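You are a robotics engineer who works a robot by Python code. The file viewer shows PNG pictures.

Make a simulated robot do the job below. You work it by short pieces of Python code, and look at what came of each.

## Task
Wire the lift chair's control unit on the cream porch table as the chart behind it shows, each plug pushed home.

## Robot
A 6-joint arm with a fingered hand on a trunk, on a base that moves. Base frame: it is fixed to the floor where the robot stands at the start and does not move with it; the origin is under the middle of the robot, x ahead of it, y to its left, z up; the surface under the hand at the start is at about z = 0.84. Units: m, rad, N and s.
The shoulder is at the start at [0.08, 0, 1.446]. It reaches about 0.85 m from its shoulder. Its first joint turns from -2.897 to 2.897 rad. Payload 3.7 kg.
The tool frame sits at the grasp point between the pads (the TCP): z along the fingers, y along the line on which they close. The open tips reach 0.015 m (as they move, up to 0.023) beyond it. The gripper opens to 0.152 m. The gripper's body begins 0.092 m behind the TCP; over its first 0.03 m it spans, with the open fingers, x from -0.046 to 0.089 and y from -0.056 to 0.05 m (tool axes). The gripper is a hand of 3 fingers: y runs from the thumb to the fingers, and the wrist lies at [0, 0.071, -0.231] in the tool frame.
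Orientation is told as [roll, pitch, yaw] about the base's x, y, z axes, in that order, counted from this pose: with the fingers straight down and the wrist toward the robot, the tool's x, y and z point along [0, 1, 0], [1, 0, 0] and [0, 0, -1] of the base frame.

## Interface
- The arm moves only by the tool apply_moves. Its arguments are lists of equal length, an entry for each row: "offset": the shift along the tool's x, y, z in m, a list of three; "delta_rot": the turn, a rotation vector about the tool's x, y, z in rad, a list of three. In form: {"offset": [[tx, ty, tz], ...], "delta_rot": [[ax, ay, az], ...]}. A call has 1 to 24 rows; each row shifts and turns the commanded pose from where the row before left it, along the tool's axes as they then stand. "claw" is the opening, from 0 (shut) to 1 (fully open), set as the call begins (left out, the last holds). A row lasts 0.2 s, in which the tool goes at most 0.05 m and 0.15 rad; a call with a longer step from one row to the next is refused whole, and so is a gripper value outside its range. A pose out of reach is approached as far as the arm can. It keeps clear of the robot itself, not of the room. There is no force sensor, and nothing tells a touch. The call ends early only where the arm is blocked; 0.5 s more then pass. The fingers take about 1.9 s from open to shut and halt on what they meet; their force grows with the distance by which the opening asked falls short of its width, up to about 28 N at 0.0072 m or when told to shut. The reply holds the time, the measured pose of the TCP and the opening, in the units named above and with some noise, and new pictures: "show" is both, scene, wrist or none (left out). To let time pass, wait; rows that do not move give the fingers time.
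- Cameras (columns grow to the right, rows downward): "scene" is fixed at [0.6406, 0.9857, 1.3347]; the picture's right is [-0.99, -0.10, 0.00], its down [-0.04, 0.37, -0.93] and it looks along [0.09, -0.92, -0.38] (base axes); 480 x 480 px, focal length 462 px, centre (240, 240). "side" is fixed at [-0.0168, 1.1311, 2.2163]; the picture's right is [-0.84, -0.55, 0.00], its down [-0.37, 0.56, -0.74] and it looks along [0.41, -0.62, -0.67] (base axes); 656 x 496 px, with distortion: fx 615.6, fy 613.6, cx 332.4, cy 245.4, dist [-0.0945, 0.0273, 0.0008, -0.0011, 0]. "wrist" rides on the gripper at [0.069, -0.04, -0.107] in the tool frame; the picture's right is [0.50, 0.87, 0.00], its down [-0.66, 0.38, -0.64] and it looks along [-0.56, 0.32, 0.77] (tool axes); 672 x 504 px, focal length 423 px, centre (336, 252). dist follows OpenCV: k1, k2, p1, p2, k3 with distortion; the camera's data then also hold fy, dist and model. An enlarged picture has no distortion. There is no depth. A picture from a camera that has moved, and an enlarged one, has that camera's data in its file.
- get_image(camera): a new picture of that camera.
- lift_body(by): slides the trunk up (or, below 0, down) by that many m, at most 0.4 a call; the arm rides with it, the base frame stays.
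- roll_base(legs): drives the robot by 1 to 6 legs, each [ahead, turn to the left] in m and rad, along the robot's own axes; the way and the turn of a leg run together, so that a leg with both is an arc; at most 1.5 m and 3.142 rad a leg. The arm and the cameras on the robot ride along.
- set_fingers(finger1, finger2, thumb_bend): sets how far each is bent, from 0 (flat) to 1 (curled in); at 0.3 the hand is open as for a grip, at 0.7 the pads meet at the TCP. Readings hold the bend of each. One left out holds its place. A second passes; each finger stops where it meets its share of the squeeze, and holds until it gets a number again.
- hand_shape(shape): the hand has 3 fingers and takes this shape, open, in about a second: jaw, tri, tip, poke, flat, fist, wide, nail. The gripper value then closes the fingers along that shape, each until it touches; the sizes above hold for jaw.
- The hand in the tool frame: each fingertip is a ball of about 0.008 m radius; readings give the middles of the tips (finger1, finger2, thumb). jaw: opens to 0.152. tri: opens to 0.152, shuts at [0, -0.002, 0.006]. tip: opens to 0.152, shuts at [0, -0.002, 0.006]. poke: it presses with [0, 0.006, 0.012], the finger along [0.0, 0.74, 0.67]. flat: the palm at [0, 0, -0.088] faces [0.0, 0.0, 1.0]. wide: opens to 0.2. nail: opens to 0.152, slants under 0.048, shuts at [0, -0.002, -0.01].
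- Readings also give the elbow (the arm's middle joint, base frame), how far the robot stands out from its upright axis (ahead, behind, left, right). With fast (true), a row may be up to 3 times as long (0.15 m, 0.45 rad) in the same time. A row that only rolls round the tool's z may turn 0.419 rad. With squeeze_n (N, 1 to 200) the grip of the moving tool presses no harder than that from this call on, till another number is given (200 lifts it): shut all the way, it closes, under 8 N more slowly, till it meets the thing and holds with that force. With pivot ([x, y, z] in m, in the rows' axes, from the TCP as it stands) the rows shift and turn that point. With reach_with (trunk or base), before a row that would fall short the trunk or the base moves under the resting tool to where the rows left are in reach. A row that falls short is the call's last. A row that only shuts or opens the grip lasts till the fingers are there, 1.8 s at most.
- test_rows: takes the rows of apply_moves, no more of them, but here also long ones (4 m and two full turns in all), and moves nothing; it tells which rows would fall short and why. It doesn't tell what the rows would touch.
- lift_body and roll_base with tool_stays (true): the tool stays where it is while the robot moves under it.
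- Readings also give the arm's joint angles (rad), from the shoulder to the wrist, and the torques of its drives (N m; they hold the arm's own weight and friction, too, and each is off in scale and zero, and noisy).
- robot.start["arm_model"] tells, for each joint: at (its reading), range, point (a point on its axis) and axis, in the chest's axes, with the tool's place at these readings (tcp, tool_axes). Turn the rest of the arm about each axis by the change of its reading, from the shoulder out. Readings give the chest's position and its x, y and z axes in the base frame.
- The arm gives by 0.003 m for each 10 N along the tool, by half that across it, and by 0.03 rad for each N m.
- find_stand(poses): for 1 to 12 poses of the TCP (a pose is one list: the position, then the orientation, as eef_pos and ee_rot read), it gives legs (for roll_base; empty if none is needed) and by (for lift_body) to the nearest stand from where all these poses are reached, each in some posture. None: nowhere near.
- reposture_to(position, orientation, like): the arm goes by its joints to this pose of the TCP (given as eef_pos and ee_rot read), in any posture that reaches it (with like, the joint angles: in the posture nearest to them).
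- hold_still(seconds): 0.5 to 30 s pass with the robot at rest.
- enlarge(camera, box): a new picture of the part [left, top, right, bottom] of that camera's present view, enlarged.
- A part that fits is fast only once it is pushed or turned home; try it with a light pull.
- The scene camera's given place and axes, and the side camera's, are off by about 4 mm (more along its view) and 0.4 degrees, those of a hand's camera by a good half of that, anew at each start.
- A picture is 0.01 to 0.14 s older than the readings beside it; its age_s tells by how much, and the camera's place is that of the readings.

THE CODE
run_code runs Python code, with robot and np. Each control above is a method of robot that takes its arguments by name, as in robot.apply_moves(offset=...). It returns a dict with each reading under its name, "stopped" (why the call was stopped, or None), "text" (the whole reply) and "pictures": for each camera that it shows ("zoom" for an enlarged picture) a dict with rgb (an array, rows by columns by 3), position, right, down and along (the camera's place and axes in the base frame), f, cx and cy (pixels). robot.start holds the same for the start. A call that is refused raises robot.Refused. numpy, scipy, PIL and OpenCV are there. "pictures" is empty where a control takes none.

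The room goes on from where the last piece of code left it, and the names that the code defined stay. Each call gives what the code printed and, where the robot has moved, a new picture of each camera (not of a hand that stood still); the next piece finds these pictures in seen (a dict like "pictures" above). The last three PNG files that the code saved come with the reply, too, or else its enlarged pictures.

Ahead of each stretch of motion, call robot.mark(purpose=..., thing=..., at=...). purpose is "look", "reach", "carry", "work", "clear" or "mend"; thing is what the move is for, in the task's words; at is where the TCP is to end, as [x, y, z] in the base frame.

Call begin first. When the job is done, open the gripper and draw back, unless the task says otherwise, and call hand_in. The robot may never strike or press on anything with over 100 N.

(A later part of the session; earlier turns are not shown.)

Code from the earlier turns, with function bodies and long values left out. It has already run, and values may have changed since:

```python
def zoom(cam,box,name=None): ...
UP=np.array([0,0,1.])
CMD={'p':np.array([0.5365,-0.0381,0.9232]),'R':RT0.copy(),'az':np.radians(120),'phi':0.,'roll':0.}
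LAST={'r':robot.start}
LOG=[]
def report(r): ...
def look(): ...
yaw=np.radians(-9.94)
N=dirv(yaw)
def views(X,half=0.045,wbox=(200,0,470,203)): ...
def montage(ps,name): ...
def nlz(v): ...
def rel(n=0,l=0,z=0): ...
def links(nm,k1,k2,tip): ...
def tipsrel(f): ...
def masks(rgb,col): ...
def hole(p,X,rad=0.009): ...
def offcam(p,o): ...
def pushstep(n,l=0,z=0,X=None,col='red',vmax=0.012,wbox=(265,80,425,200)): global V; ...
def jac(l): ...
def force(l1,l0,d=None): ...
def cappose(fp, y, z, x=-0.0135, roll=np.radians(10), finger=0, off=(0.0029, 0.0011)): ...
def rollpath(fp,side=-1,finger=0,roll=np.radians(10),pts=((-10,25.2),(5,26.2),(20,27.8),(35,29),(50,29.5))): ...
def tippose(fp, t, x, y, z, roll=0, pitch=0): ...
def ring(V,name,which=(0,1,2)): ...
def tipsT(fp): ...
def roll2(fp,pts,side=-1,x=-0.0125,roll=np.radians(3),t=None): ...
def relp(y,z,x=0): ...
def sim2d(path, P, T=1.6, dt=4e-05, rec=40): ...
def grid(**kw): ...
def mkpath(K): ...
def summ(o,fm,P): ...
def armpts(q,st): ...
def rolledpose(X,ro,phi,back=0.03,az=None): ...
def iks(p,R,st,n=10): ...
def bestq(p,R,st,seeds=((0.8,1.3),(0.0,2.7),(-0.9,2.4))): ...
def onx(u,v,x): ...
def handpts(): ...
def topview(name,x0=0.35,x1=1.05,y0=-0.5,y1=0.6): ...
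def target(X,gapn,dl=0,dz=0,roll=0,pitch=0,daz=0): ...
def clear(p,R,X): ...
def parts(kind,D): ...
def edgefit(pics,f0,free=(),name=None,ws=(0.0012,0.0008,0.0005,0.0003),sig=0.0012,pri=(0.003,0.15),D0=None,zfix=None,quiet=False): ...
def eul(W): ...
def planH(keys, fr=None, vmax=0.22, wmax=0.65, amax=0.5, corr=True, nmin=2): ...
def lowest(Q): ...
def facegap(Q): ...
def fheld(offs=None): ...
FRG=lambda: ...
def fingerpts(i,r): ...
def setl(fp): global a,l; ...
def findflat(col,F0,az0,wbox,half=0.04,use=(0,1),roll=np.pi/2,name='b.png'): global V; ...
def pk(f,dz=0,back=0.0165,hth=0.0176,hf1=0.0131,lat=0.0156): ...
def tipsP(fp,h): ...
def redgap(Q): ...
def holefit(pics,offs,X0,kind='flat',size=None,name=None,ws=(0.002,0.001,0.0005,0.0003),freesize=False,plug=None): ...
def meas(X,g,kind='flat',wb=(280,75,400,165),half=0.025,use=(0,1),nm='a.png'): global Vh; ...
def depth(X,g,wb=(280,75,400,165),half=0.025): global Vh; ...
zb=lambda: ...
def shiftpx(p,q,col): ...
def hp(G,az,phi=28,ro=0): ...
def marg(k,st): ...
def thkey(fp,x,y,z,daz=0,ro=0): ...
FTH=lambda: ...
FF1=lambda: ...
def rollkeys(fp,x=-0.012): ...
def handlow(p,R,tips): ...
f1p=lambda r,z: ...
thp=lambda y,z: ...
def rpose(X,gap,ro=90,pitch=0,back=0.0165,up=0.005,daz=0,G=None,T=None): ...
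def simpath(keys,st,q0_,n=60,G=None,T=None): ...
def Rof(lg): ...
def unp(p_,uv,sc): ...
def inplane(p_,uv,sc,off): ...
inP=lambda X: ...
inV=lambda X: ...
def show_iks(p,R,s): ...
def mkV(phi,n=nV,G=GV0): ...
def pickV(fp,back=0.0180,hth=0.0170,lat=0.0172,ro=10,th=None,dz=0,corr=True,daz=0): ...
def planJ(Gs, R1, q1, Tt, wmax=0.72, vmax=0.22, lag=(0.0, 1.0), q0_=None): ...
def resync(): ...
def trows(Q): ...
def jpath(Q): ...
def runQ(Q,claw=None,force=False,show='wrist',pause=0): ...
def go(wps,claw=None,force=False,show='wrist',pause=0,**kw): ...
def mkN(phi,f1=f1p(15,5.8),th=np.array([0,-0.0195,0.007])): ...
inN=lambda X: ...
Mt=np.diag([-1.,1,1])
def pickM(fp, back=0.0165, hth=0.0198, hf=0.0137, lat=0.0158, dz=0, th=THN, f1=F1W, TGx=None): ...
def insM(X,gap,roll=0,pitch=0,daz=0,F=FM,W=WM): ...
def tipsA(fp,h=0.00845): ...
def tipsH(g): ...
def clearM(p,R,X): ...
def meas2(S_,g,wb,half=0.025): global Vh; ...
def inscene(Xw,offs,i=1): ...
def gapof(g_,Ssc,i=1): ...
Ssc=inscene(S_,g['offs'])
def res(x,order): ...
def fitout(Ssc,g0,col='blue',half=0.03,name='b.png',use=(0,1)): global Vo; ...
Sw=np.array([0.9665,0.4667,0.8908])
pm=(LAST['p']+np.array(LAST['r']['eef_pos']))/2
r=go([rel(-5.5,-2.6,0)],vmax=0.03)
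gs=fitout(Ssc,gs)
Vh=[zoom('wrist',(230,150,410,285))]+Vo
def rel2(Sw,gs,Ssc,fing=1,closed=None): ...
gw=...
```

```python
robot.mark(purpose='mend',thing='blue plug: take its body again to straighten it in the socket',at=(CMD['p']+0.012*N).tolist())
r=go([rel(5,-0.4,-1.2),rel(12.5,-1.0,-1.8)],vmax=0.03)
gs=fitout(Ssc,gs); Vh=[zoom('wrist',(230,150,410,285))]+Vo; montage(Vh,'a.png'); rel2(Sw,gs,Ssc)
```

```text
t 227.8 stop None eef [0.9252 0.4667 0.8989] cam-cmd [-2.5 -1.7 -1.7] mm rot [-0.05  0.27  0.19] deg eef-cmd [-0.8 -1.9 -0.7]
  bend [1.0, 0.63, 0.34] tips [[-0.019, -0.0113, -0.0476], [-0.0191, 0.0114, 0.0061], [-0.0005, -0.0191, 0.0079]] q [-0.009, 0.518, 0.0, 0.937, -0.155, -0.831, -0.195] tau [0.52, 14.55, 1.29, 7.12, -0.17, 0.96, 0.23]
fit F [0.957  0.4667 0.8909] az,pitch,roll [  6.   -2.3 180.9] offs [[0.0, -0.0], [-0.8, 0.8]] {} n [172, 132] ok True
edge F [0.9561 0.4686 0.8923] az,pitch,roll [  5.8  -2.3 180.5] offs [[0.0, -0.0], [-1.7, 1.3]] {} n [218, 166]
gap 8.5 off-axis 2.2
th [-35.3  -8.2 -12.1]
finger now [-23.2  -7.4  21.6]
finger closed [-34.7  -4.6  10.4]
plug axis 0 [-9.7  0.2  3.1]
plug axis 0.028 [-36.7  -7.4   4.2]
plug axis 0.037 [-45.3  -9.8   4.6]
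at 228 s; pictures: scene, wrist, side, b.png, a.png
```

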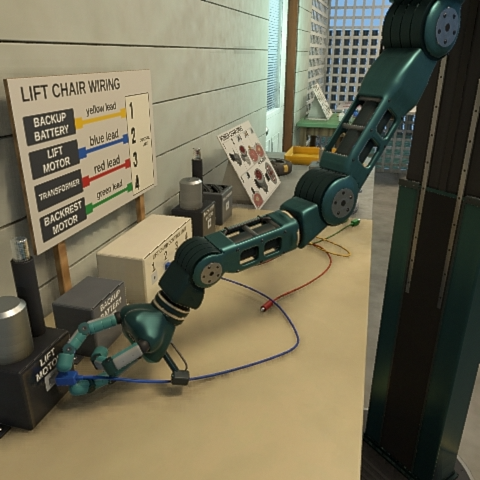

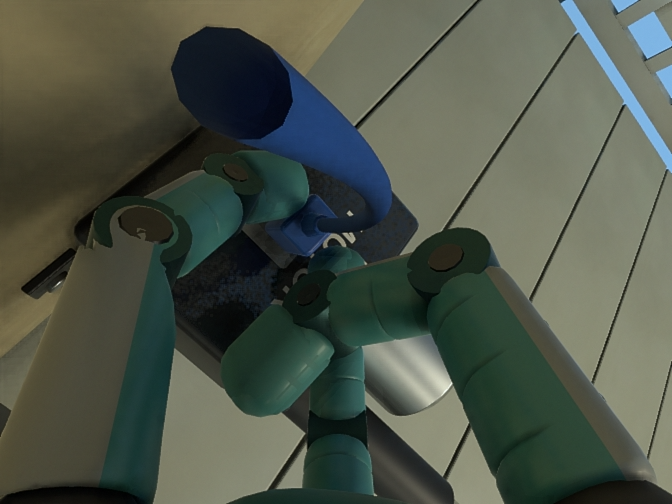

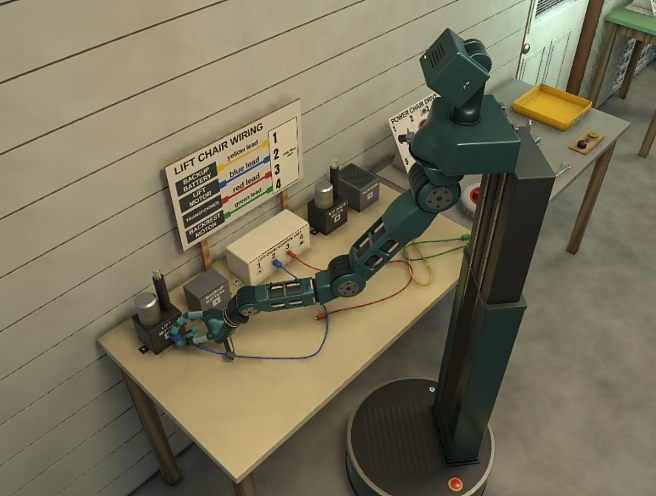

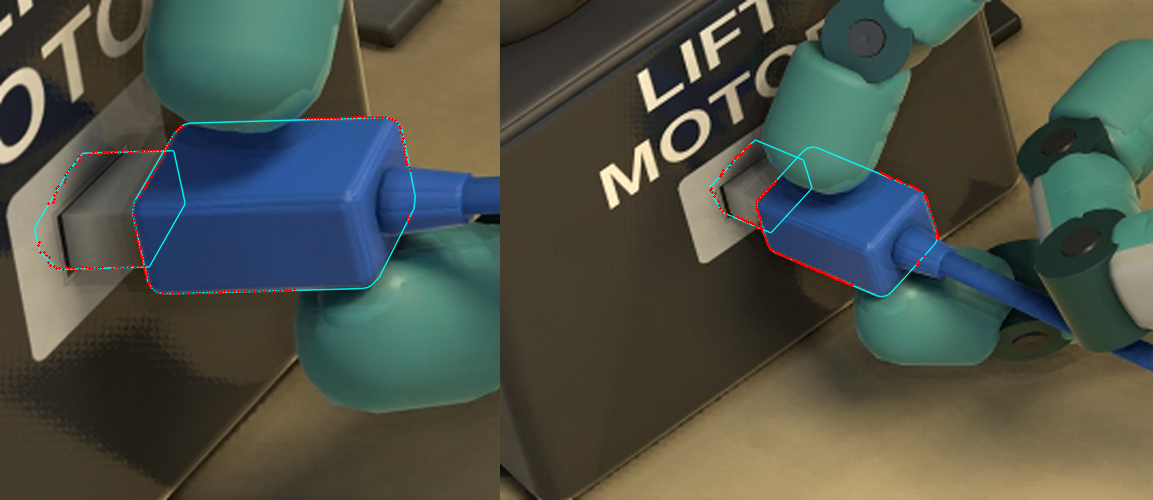

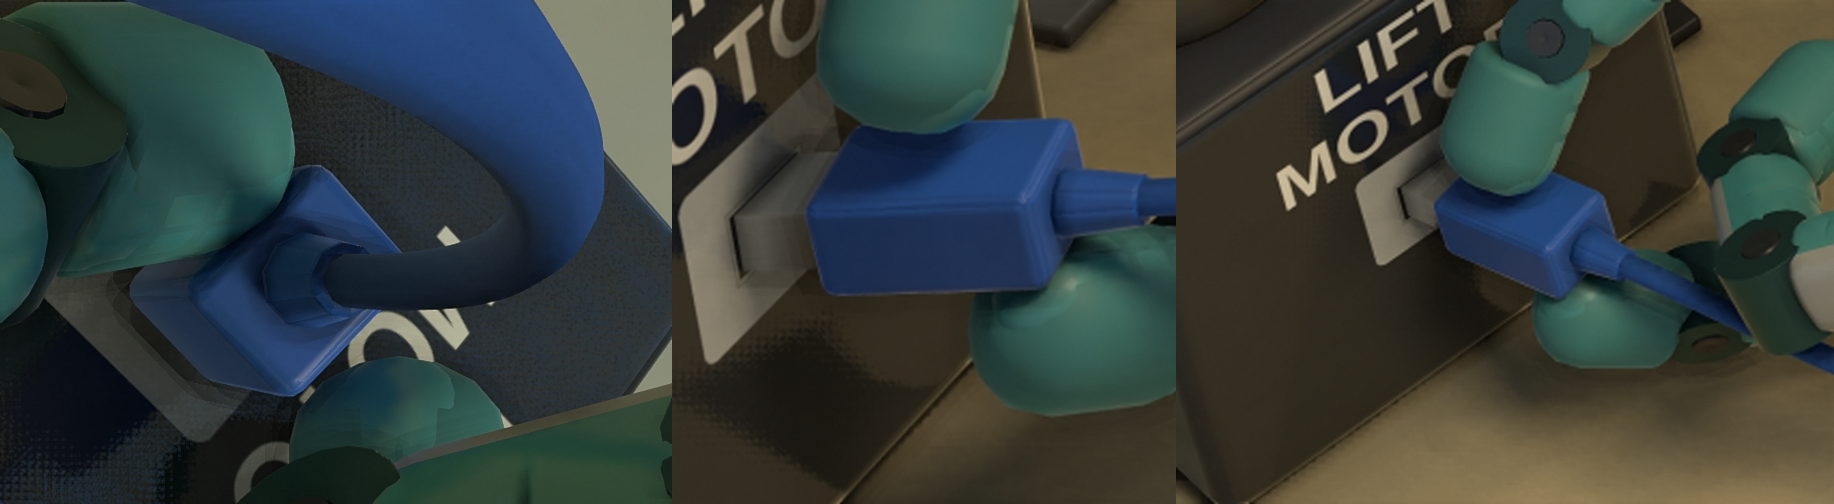

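```python
r=robot.set_fingers(finger2=0.715); report(r); look()
gs=fitout(Ssc,gs); Vh=[zoom('wrist',(230,150,410,285))]+Vo; montage(Vh,'a.png'); rel2(Sw,gs,Ssc)
```

```text
t 229.1 stop None eef [0.924  0.4681 0.9001] eef-cmd [-2.  -0.5  0.5]
  bend [1.0, 0.72, 0.33] tips [[-0.019, -0.0113, -0.0476], [-0.0028, 0.0019, 0.0046], [-0.0001, -0.0251, 0.0094]] q [-0.01, 0.522, 0.0, 0.929, -0.159, -0.824, -0.19] tau [-0.61, 12.54, 1.04, 4.74, -0.23, 0.54, 0.16]
cam-cmd [-0.9 -1.5 -1. ] rot [0.11 0.07 0.02]
fit F [0.9562 0.4667 0.8888] az,pitch,roll [  5.7   7.5 178.3] offs [[0.0, -0.0], [-1.1, 0.8]] {} n [138, 246] ok True
edge F [0.9552 0.4685 0.8903] az,pitch,roll [  4.8   7.1 178.3] offs [[0.0, -0.0], [-1.9, 1.2]] {} n [197, 181]
gap 10.3 off-axis 0.8
th [-34.2  -8.2 -17.2]
finger now [-36.8  -3.4   9.8]
finger closed [-34.6  -3.9  11.4]
plug axis 0 [-10.6   0.    1.1]
plug axis 0.028 [-37.5  -7.1  -2.4]
plug axis 0.037 [-46.1  -9.3  -3.5]
at 229 s; pictures: scene, wrist, side, b.png, a.png
```

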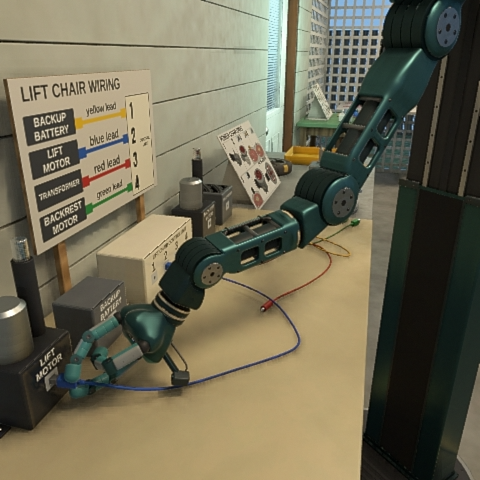

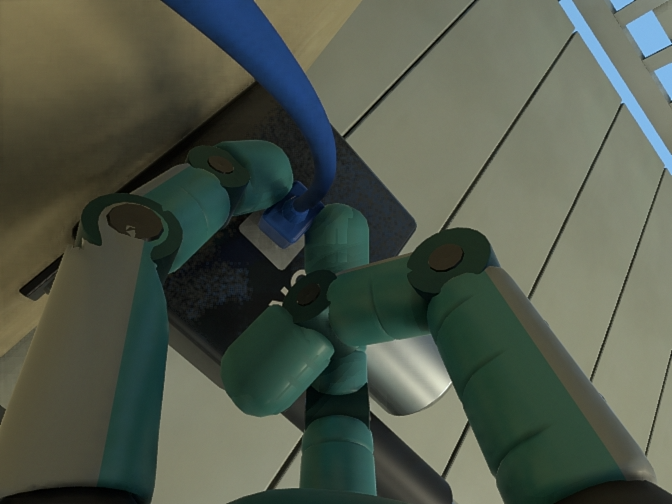

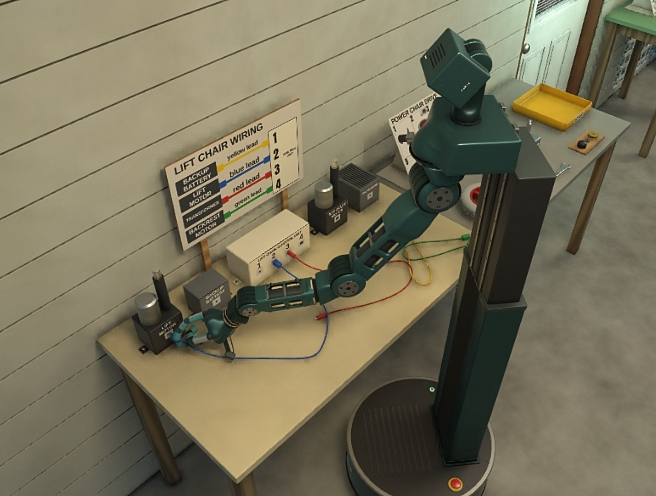

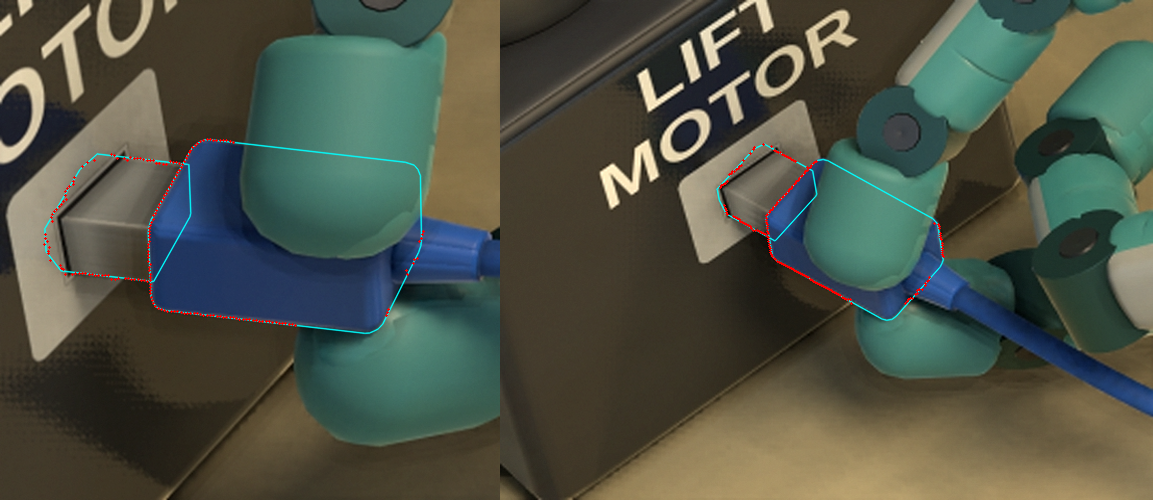

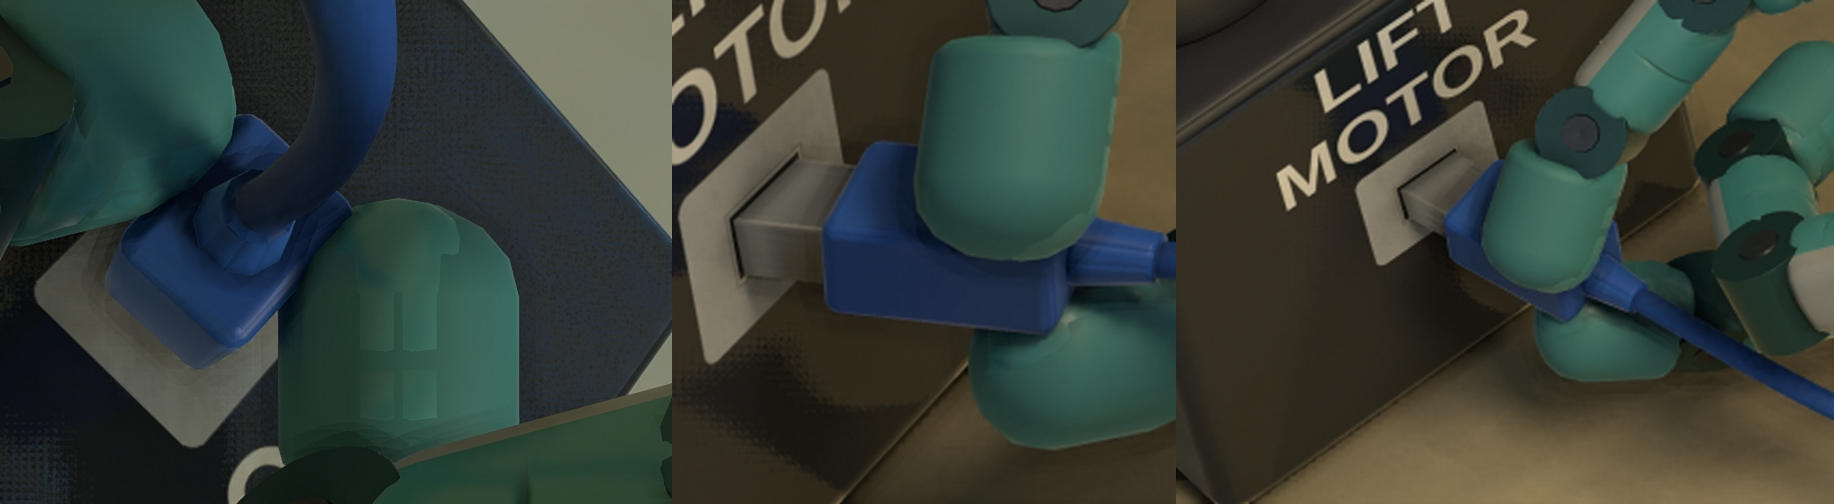

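```python
REF=LOG[-1]
r=go([rel(0.3,4,2.2),rel(1.5,8.8,4.2)],vmax=0.02); force(LOG[-1],REF)
gs=fitout(Ssc,gs); Vh=[zoom('wrist',(230,150,410,285))]+Vo; montage(Vh,'a.png'); rel2(Sw,gs,Ssc)
```

```text
t 230.1 stop None eef [0.9271 0.4752 0.9006] cam-cmd [-1.7 -1.8 -2.6] mm rot [0.05 0.22 0.  ] deg eef-cmd [-1.9 -1.8 -3.2]
  bend [1.0, 0.74, 0.33] tips [[-0.019, -0.0113, -0.0476], [0.0001, 0.0001, 0.0034], [0.0008, -0.0265, 0.0104]] q [-0.019, 0.55, 0.0, 0.887, -0.168, -0.813, -0.175] tau [-0.58, 16.18, 0.99, 7.08, -0.28, 1.23, 0.27]
dtau [ 0.03  3.64  2.34 -0.05  0.69  0.11] per N along n [ 0.515  0.31   0.133 -0.081  0.058  0.08 ] F(n,l,z) [-2.  -2.9  6.2] n only 2.8
fit F [0.9553 0.4689 0.889 ] az,pitch,roll [ -5.5   5.7 178.3] offs [[0.0, -0.0], [-0.7, 0.7]] {} n [171, 119] ok True
edge F [0.9571 0.4661 0.8862] az,pitch,roll [ -7.    4.1 181.8] offs [[0.0, 0.0], [0.0, -0.4]] {} n [187, 119]
gap 10.5 off-axis 0.7
th [-33.1   0.4 -17.4]
finger now [-38.4   4.3   9.3]
finger closed [-33.3   4.1  12.9]
plug axis 0 [-8.3 -2.1 -3. ]
plug axis 0.028 [-36.2  -3.5  -5. ]
plug axis 0.037 [-45.2  -4.   -5.7]
at 230 s; pictures: scene, wrist, side, b.png, a.png
```

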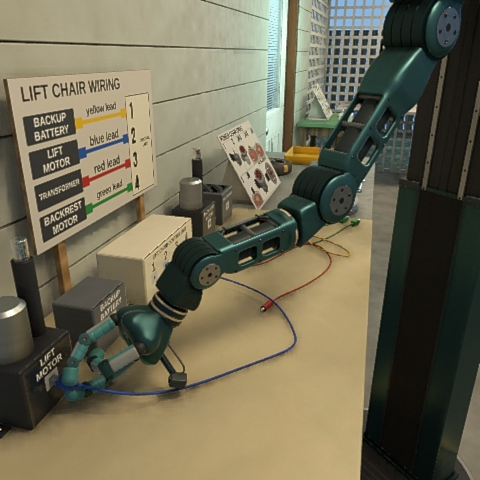

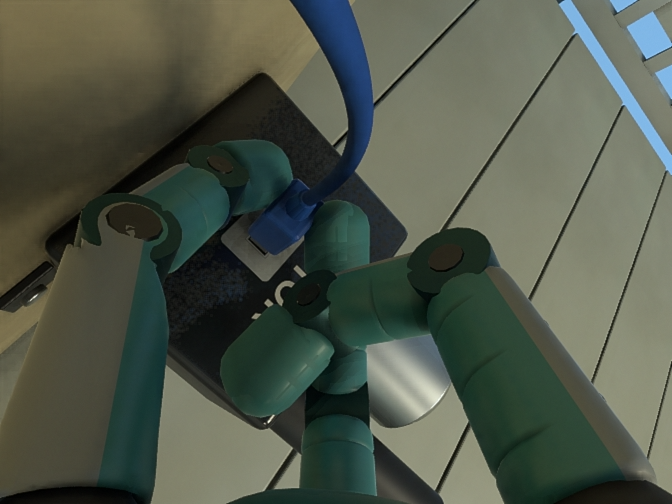

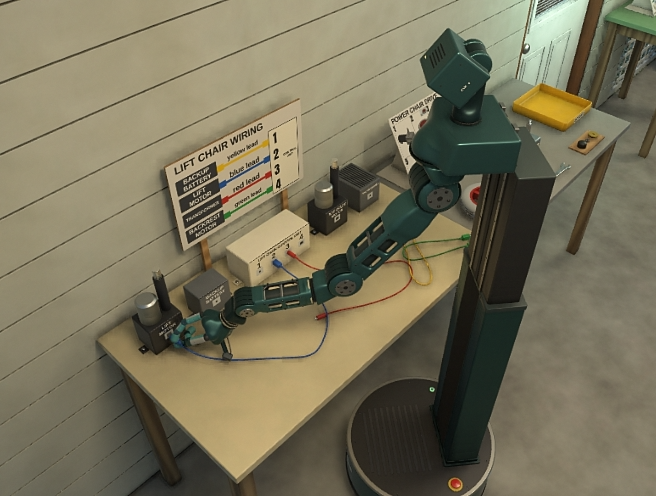

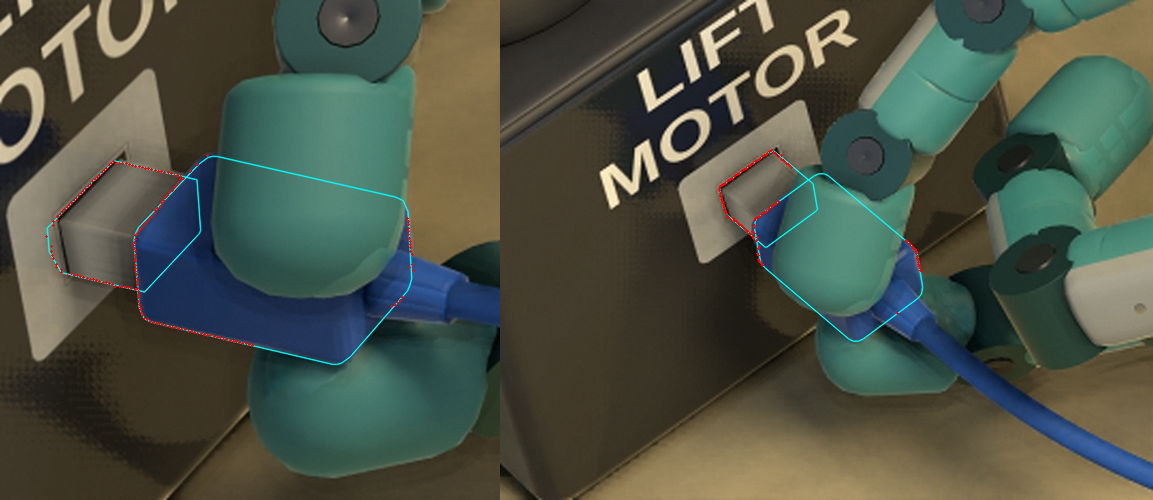

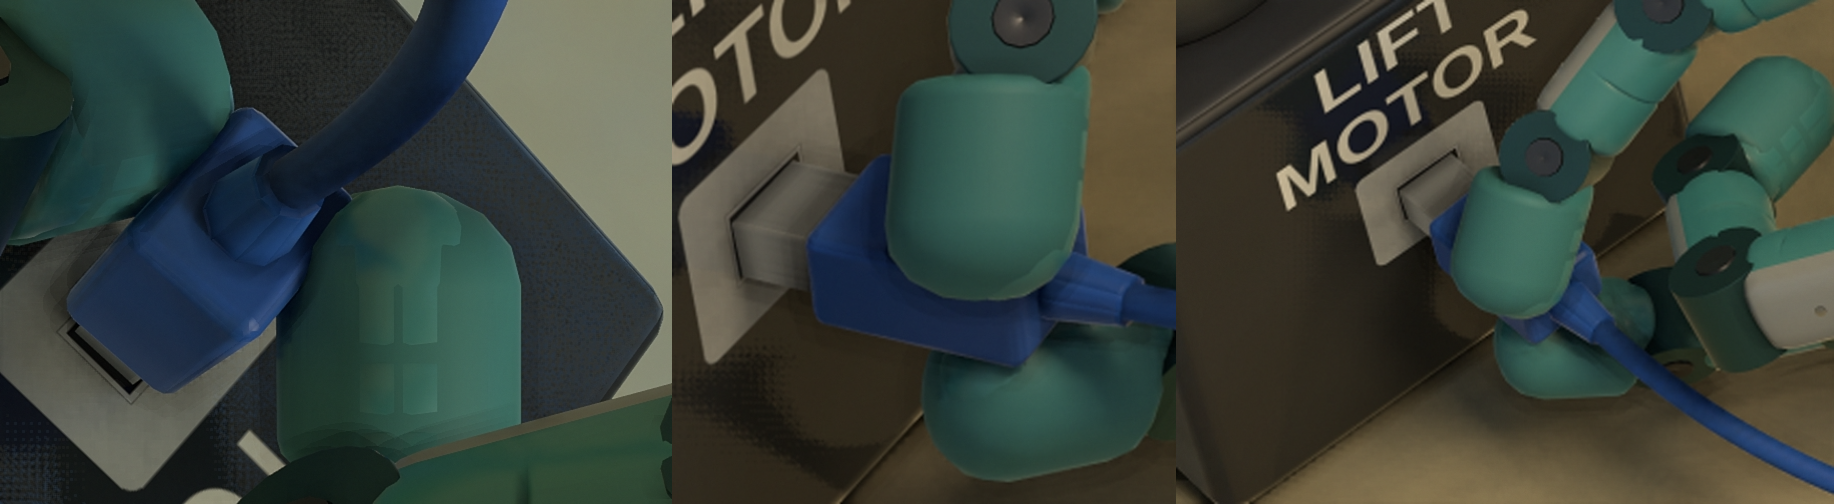

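```python
r=go([rel(1.5,0.3,2.0),rel(4.5,0.5,2.8)],vmax=0.02); force(LOG[-1],REF)
gs=fitout(Ssc,gs); Vh=[zoom('wrist',(230,150,410,285))]+Vo; montage(Vh,'a.png'); rel2(Sw,gs,Ssc)
```

```text
t 231.1 stop None eef [0.9307 0.4757 0.9038] cam-cmd [-2.2 -1.  -2.6] mm rot [-0.01  0.41  0.08] deg eef-cmd [-2.8 -1.  -2.8]
  bend [1.0, 0.74, 0.33] tips [[-0.019, -0.0113, -0.0476], [0.0012, -0.0013, 0.0019], [0.0008, -0.0265, 0.0104]] q [-0.014, 0.562, 0.0, 0.881, -0.159, -0.82, -0.187] tau [2.3, 17.35, 1.58, 8.39, -0.49, 1.55, 0.52]
dtau [ 2.91  4.81  3.65 -0.26  1.01  0.36] per N along n [ 0.517  0.309  0.133 -0.082  0.06   0.08 ] F(n,l,z) [-3.1 -8.9 11.6] n only 7.0
fit F [0.9589 0.4656 0.8869] az,pitch,roll [ -7.   -4.1 180.9] offs [[-0.0, -0.0], [2.5, 3.6]] {} n [140, 105] ok False
edge F [0.9585 0.4653 0.8866] az,pitch,roll [-10.8  -5.9 184.9] offs [[-0.0, -0.0], [1.8, 3.8]] {} n [165, 30]
gap 9.2 off-axis 0.1
th [-29.5   1.5 -14.5]
finger now [-36.4   4.3  11. ]
finger closed [-29.7   5.2  15.9]
plug axis 0 [-6.8 -2.6 -2.6]
plug axis 0.028 [-34.7  -2.2   0.2]
plug axis 0.037 [-43.6  -2.1   1.1]
at 232 s; pictures: scene, wrist, side, b.png, a.png
```

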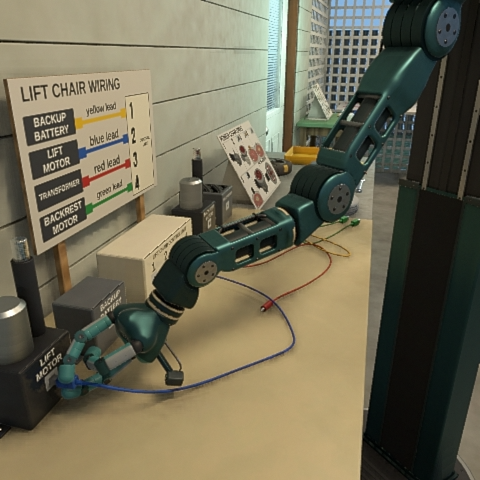

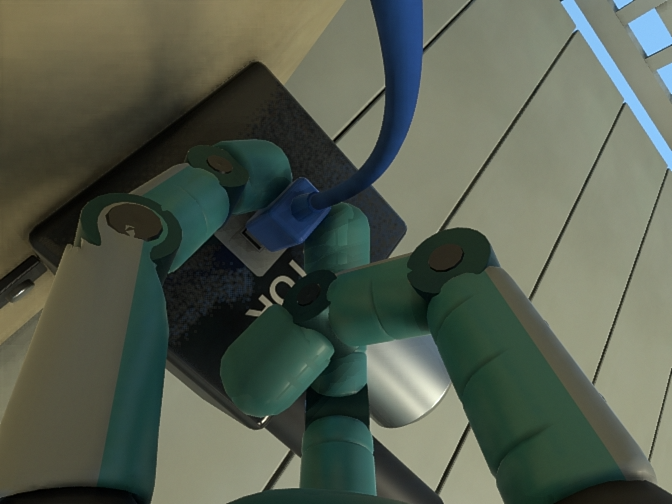

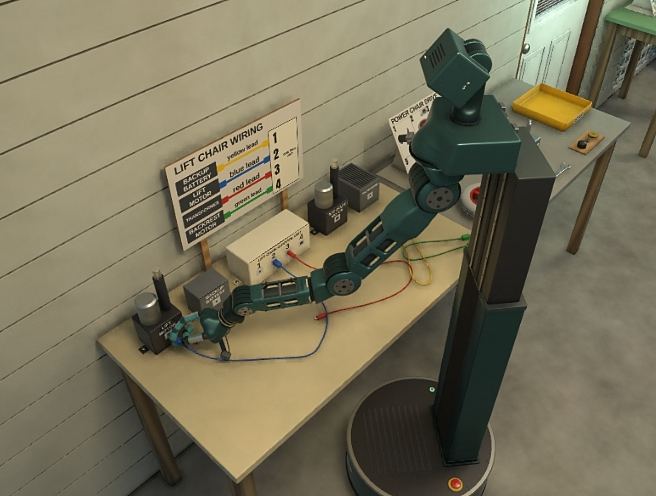

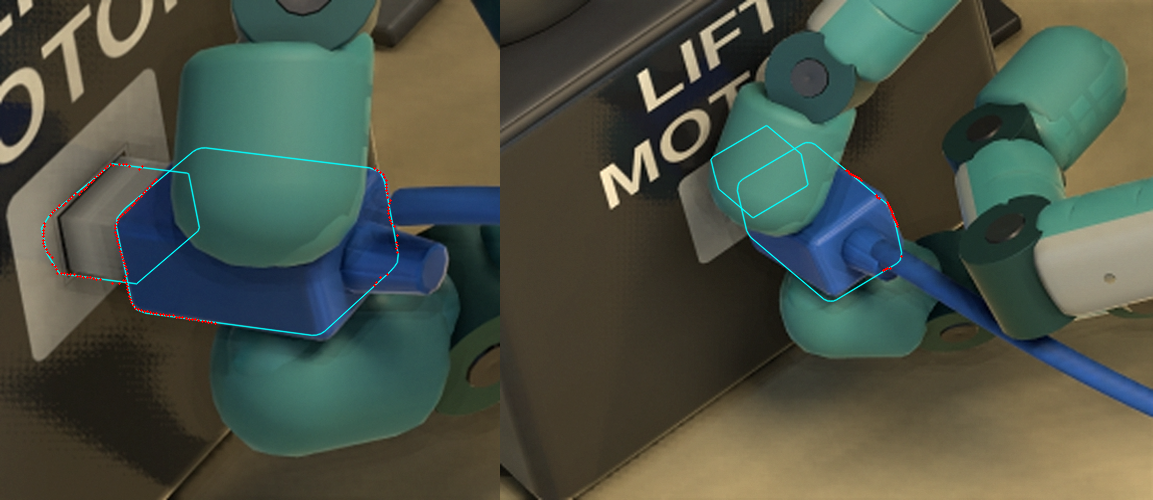

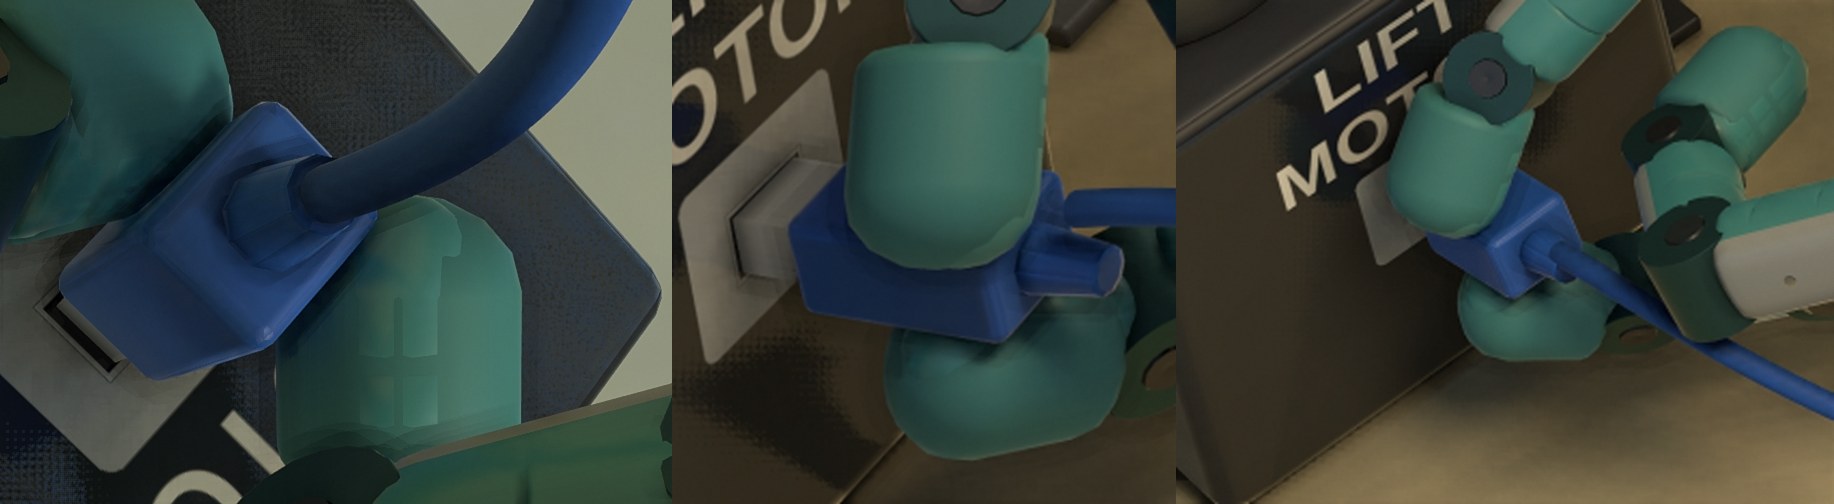

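```python
look(); Vh=views(Ssc-0.03*N-0.01*UP,half=0.05,wbox=(210,130,430,295)); montage(Vh,'a.png')
```

```text
cam-cmd [-2.7 -0.4 -2.9] rot [ 0.04  0.27 -0.03]
at 232 s; pictures: a.png
```

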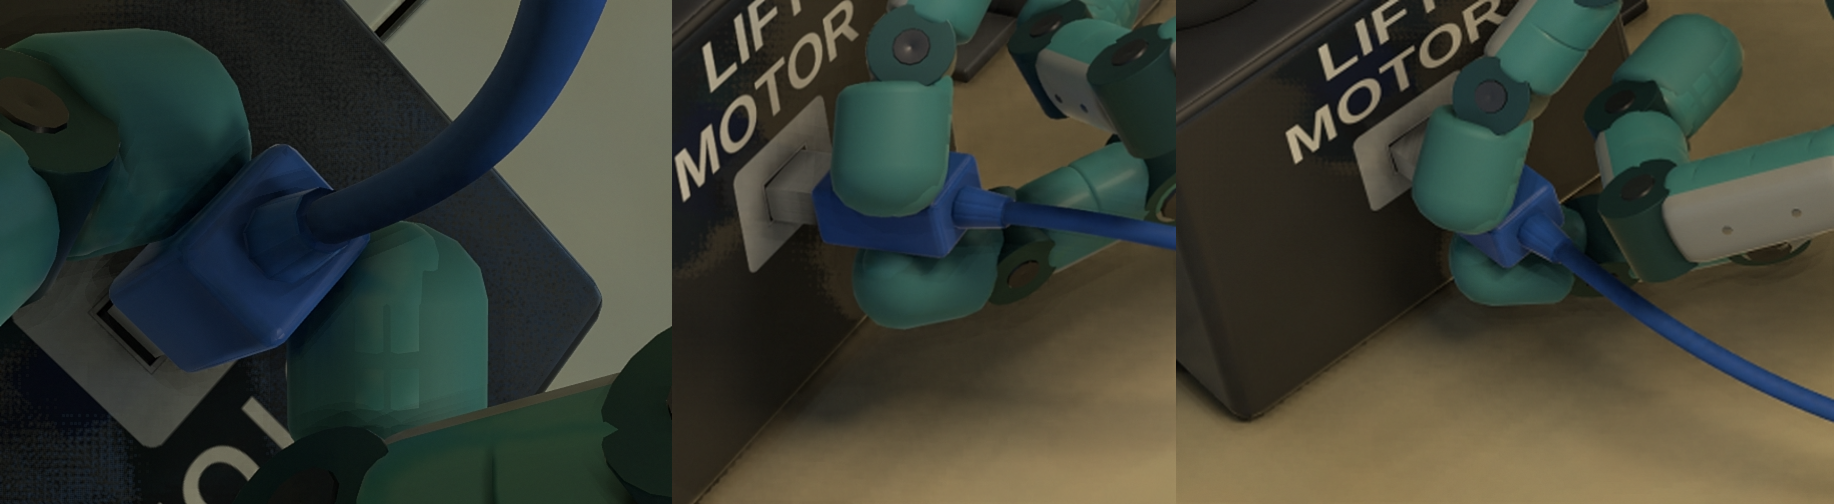

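```python
gs=fitout(Ssc,dict(F=Ssc-0.009*N,ang=np.array([yaw,0,np.pi]),kind='flat')); Vh=[zoom('wrist',(230,150,410,285))]+Vo; rel2(Sw,gs,Ssc)
gw=edgefit(Vh[:1],dict(F=Sw-0.0095*gs['W'][:,0],ang=gs['ang'],kind='flat',offs=np.zeros((1,3))),name='a.png',ws=(0.003,0.0015,0.0008,0.0004),pri=(0.003,0.05)); tipsH(gw)
```

```text
fit F [0.9548 0.4682 0.8896] az,pitch,roll [ -5.6  -1.  178.3] offs [[-0.0, -0.0], [-0.2, 0.7]] {} n [134, 52] ok True
edge F [0.9541 0.4694 0.8906] az,pitch,roll [ -6.8  -2.1 177.8] offs [[0.0, -0.0], [-1.1, 1.1]] {} n [165, 72]
gap 11.0 off-axis 0.5
th [-29.7   1.8 -14.6]
finger now [-36.6   4.6  10.9]
finger closed [-30.    5.5  15.8]
plug axis 0 [-11.8   0.7   1.4]
plug axis 0.028 [-39.8  -0.8   2.4]
plug axis 0.037 [-48.8  -1.3   2.7]
edge F [0.9573 0.4681 0.8914] az,pitch,roll [ -8.7  -1.9 177.8] offs [[-0.0, -0.0]] {} n [160]
f2 [-27.5  -5.3  -9.6] over table 63.0
th [-19.8  -3.4  15.8] over table 37.4
at 232 s; pictures: b.png, a.png
```

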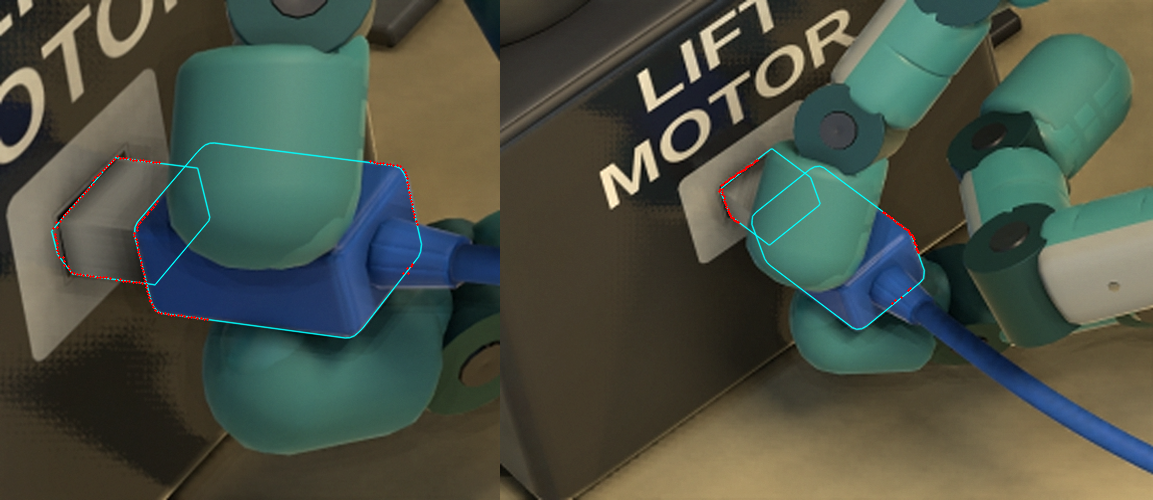

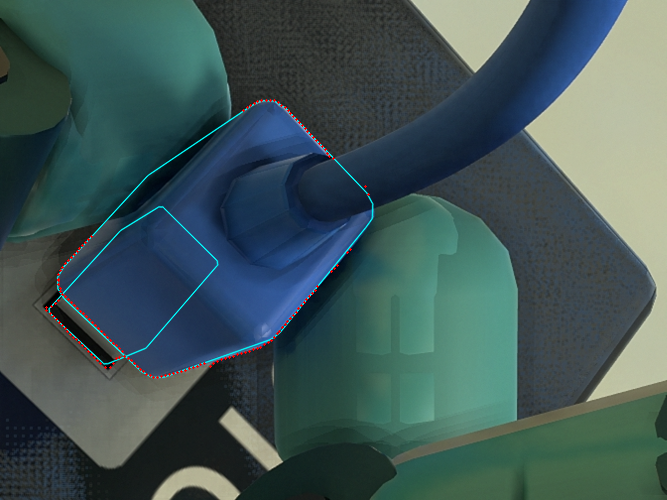

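```python
r=robot.set_fingers(finger2=0.675); report(r); look()
gs=fitout(Ssc,gs); Vh=[zoom('wrist',(230,150,410,285))]+Vo; montage(Vh,'a.png'); rel2(Sw,gs,Ssc)
```

```text
t 233.5 stop None eef [0.9327 0.4756 0.9056] eef-cmd [-0.8 -1.1 -1. ]
  bend [1.0, 0.68, 0.33] tips [[-0.019, -0.0113, -0.0476], [-0.0107, 0.0059, 0.0059], [0.0008, -0.0265, 0.0104]] q [-0.012, 0.565, 0.0, 0.874, -0.162, -0.813, -0.185] tau [-1.0, 14.09, 0.8, 6.05, -0.2, 0.86, 0.17]
cam-cmd [-0.6 -1.7 -1.3] rot [ 0.13  0.15 -0.07]
fit F [0.9545 0.4677 0.8913] az,pitch,roll [  1.7  -4.1 186.2] offs [[0.0, -0.0], [-0.8, 0.9]] {} n [192, 174] ok True
edge F [0.9548 0.4674 0.8909] az,pitch,roll [  1.1  -5.2 186.6] offs [[0.0, -0.0], [-1.2, 0.6]] {} n [166, 82]
gap 10.9 off-axis 2.1
th [-27.5   1.5 -12.9]
finger now [-23.    4.2  21.4]
finger closed [-27.8   5.1  17.5]
plug axis 0 [-10.9  -1.1   1.7]
plug axis 0.028 [-38.2  -6.5   4.2]
plug axis 0.037 [-47.   -8.2   5. ]
at 234 s; pictures: scene, wrist, side, b.png, a.png
```

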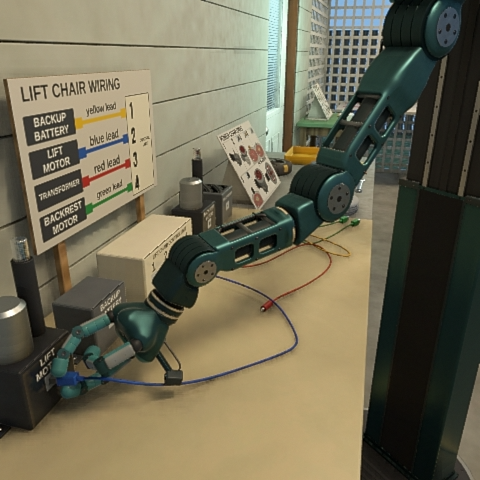

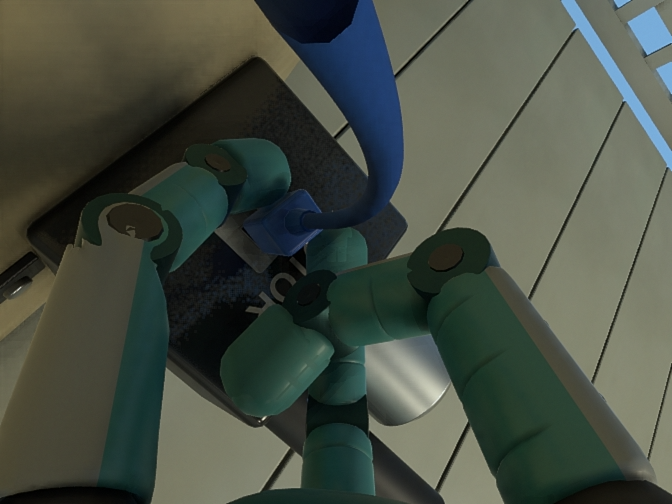

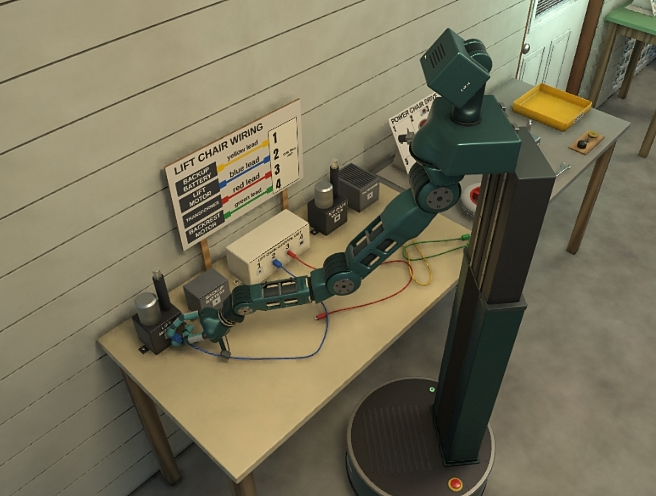

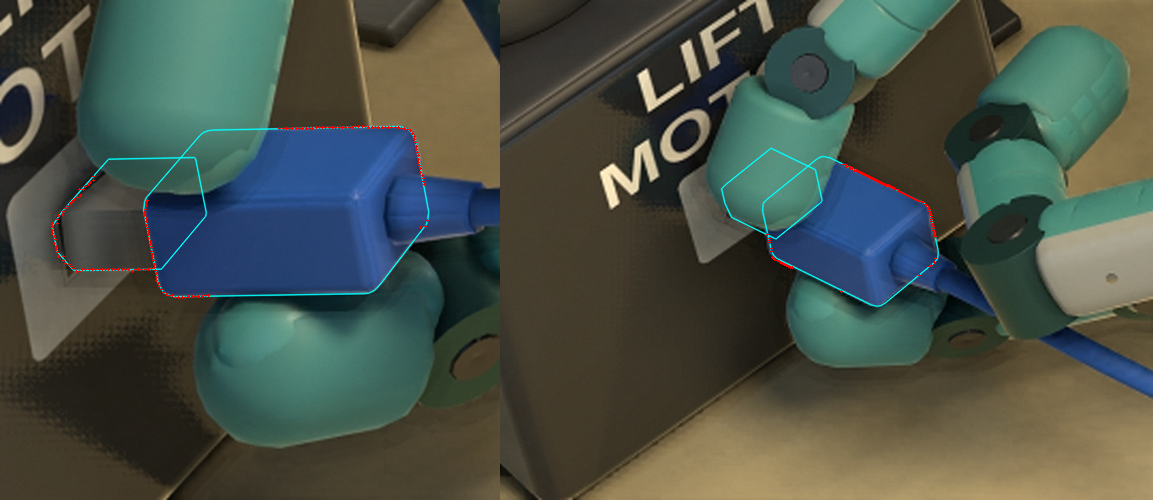

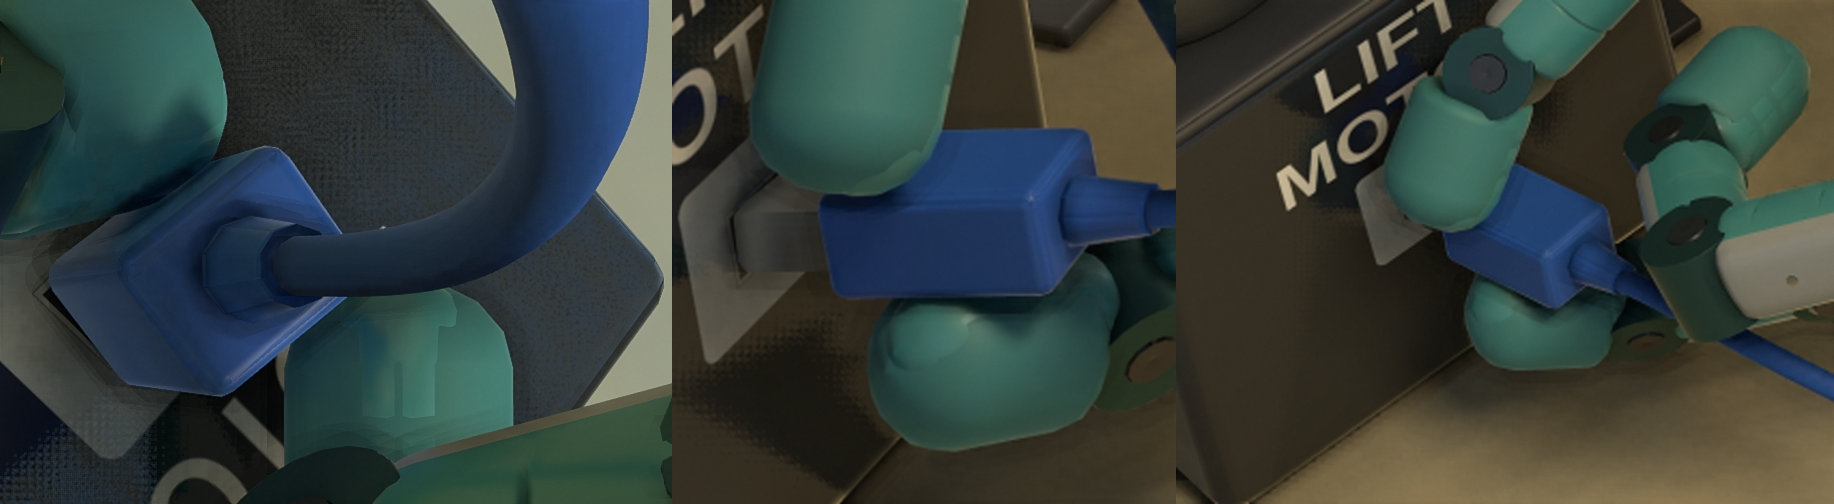

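```python
r=go([rel(1.5,-1.2,-2),rel(3.5,-2.2,-3.2)],vmax=0.02)
gs=fitout(Ssc,gs); Vh=[zoom('wrist',(230,150,410,285))]+Vo; montage(Vh,'a.png'); rel2(Sw,gs,Ssc)
```

```text
t 234.5 stop None eef [0.9356 0.472  0.9015] cam-cmd [-1.4 -1.3 -3.3] mm rot [-0.03  0.12  0.08] deg eef-cmd [-1.  -1.9 -1.9]
  bend [1.0, 0.68, 0.33] tips [[-0.019, -0.0113, -0.0476], [-0.0098, 0.0065, 0.0062], [0.0008, -0.0265, 0.0104]] q [-0.003, 0.569, 0.0, 0.852, -0.157, -0.794, -0.194] tau [-0.42, 14.35, 1.18, 6.02, -0.19, 0.76, 0.19]
fit F [0.9493 0.4622 0.8905] az,pitch,roll [  1.2  10.2 180.1] offs [[-0.0, -0.0], [-0.2, 0.3]] {} n [160, 109] ok True
edge F [0.9484 0.4647 0.8919] az,pitch,roll [  4.9  12.3 168. ] offs [[0.0, -0.0], [-1.7, 1.0]] {} n [152, 61]
gap 18.3 off-axis 5.7
th [-24.4  -1.  -17.6]
finger now [-20.6   2.6  16.9]
finger closed [-24.8   2.7  12.8]
plug axis 0 [-16.6  -4.9   2.7]
plug axis 0.028 [-43.1 -11.9  -3.3]
plug axis 0.037 [-51.6 -14.1  -5.2]
at 234 s; pictures: scene, wrist, side, b.png, a.png
```

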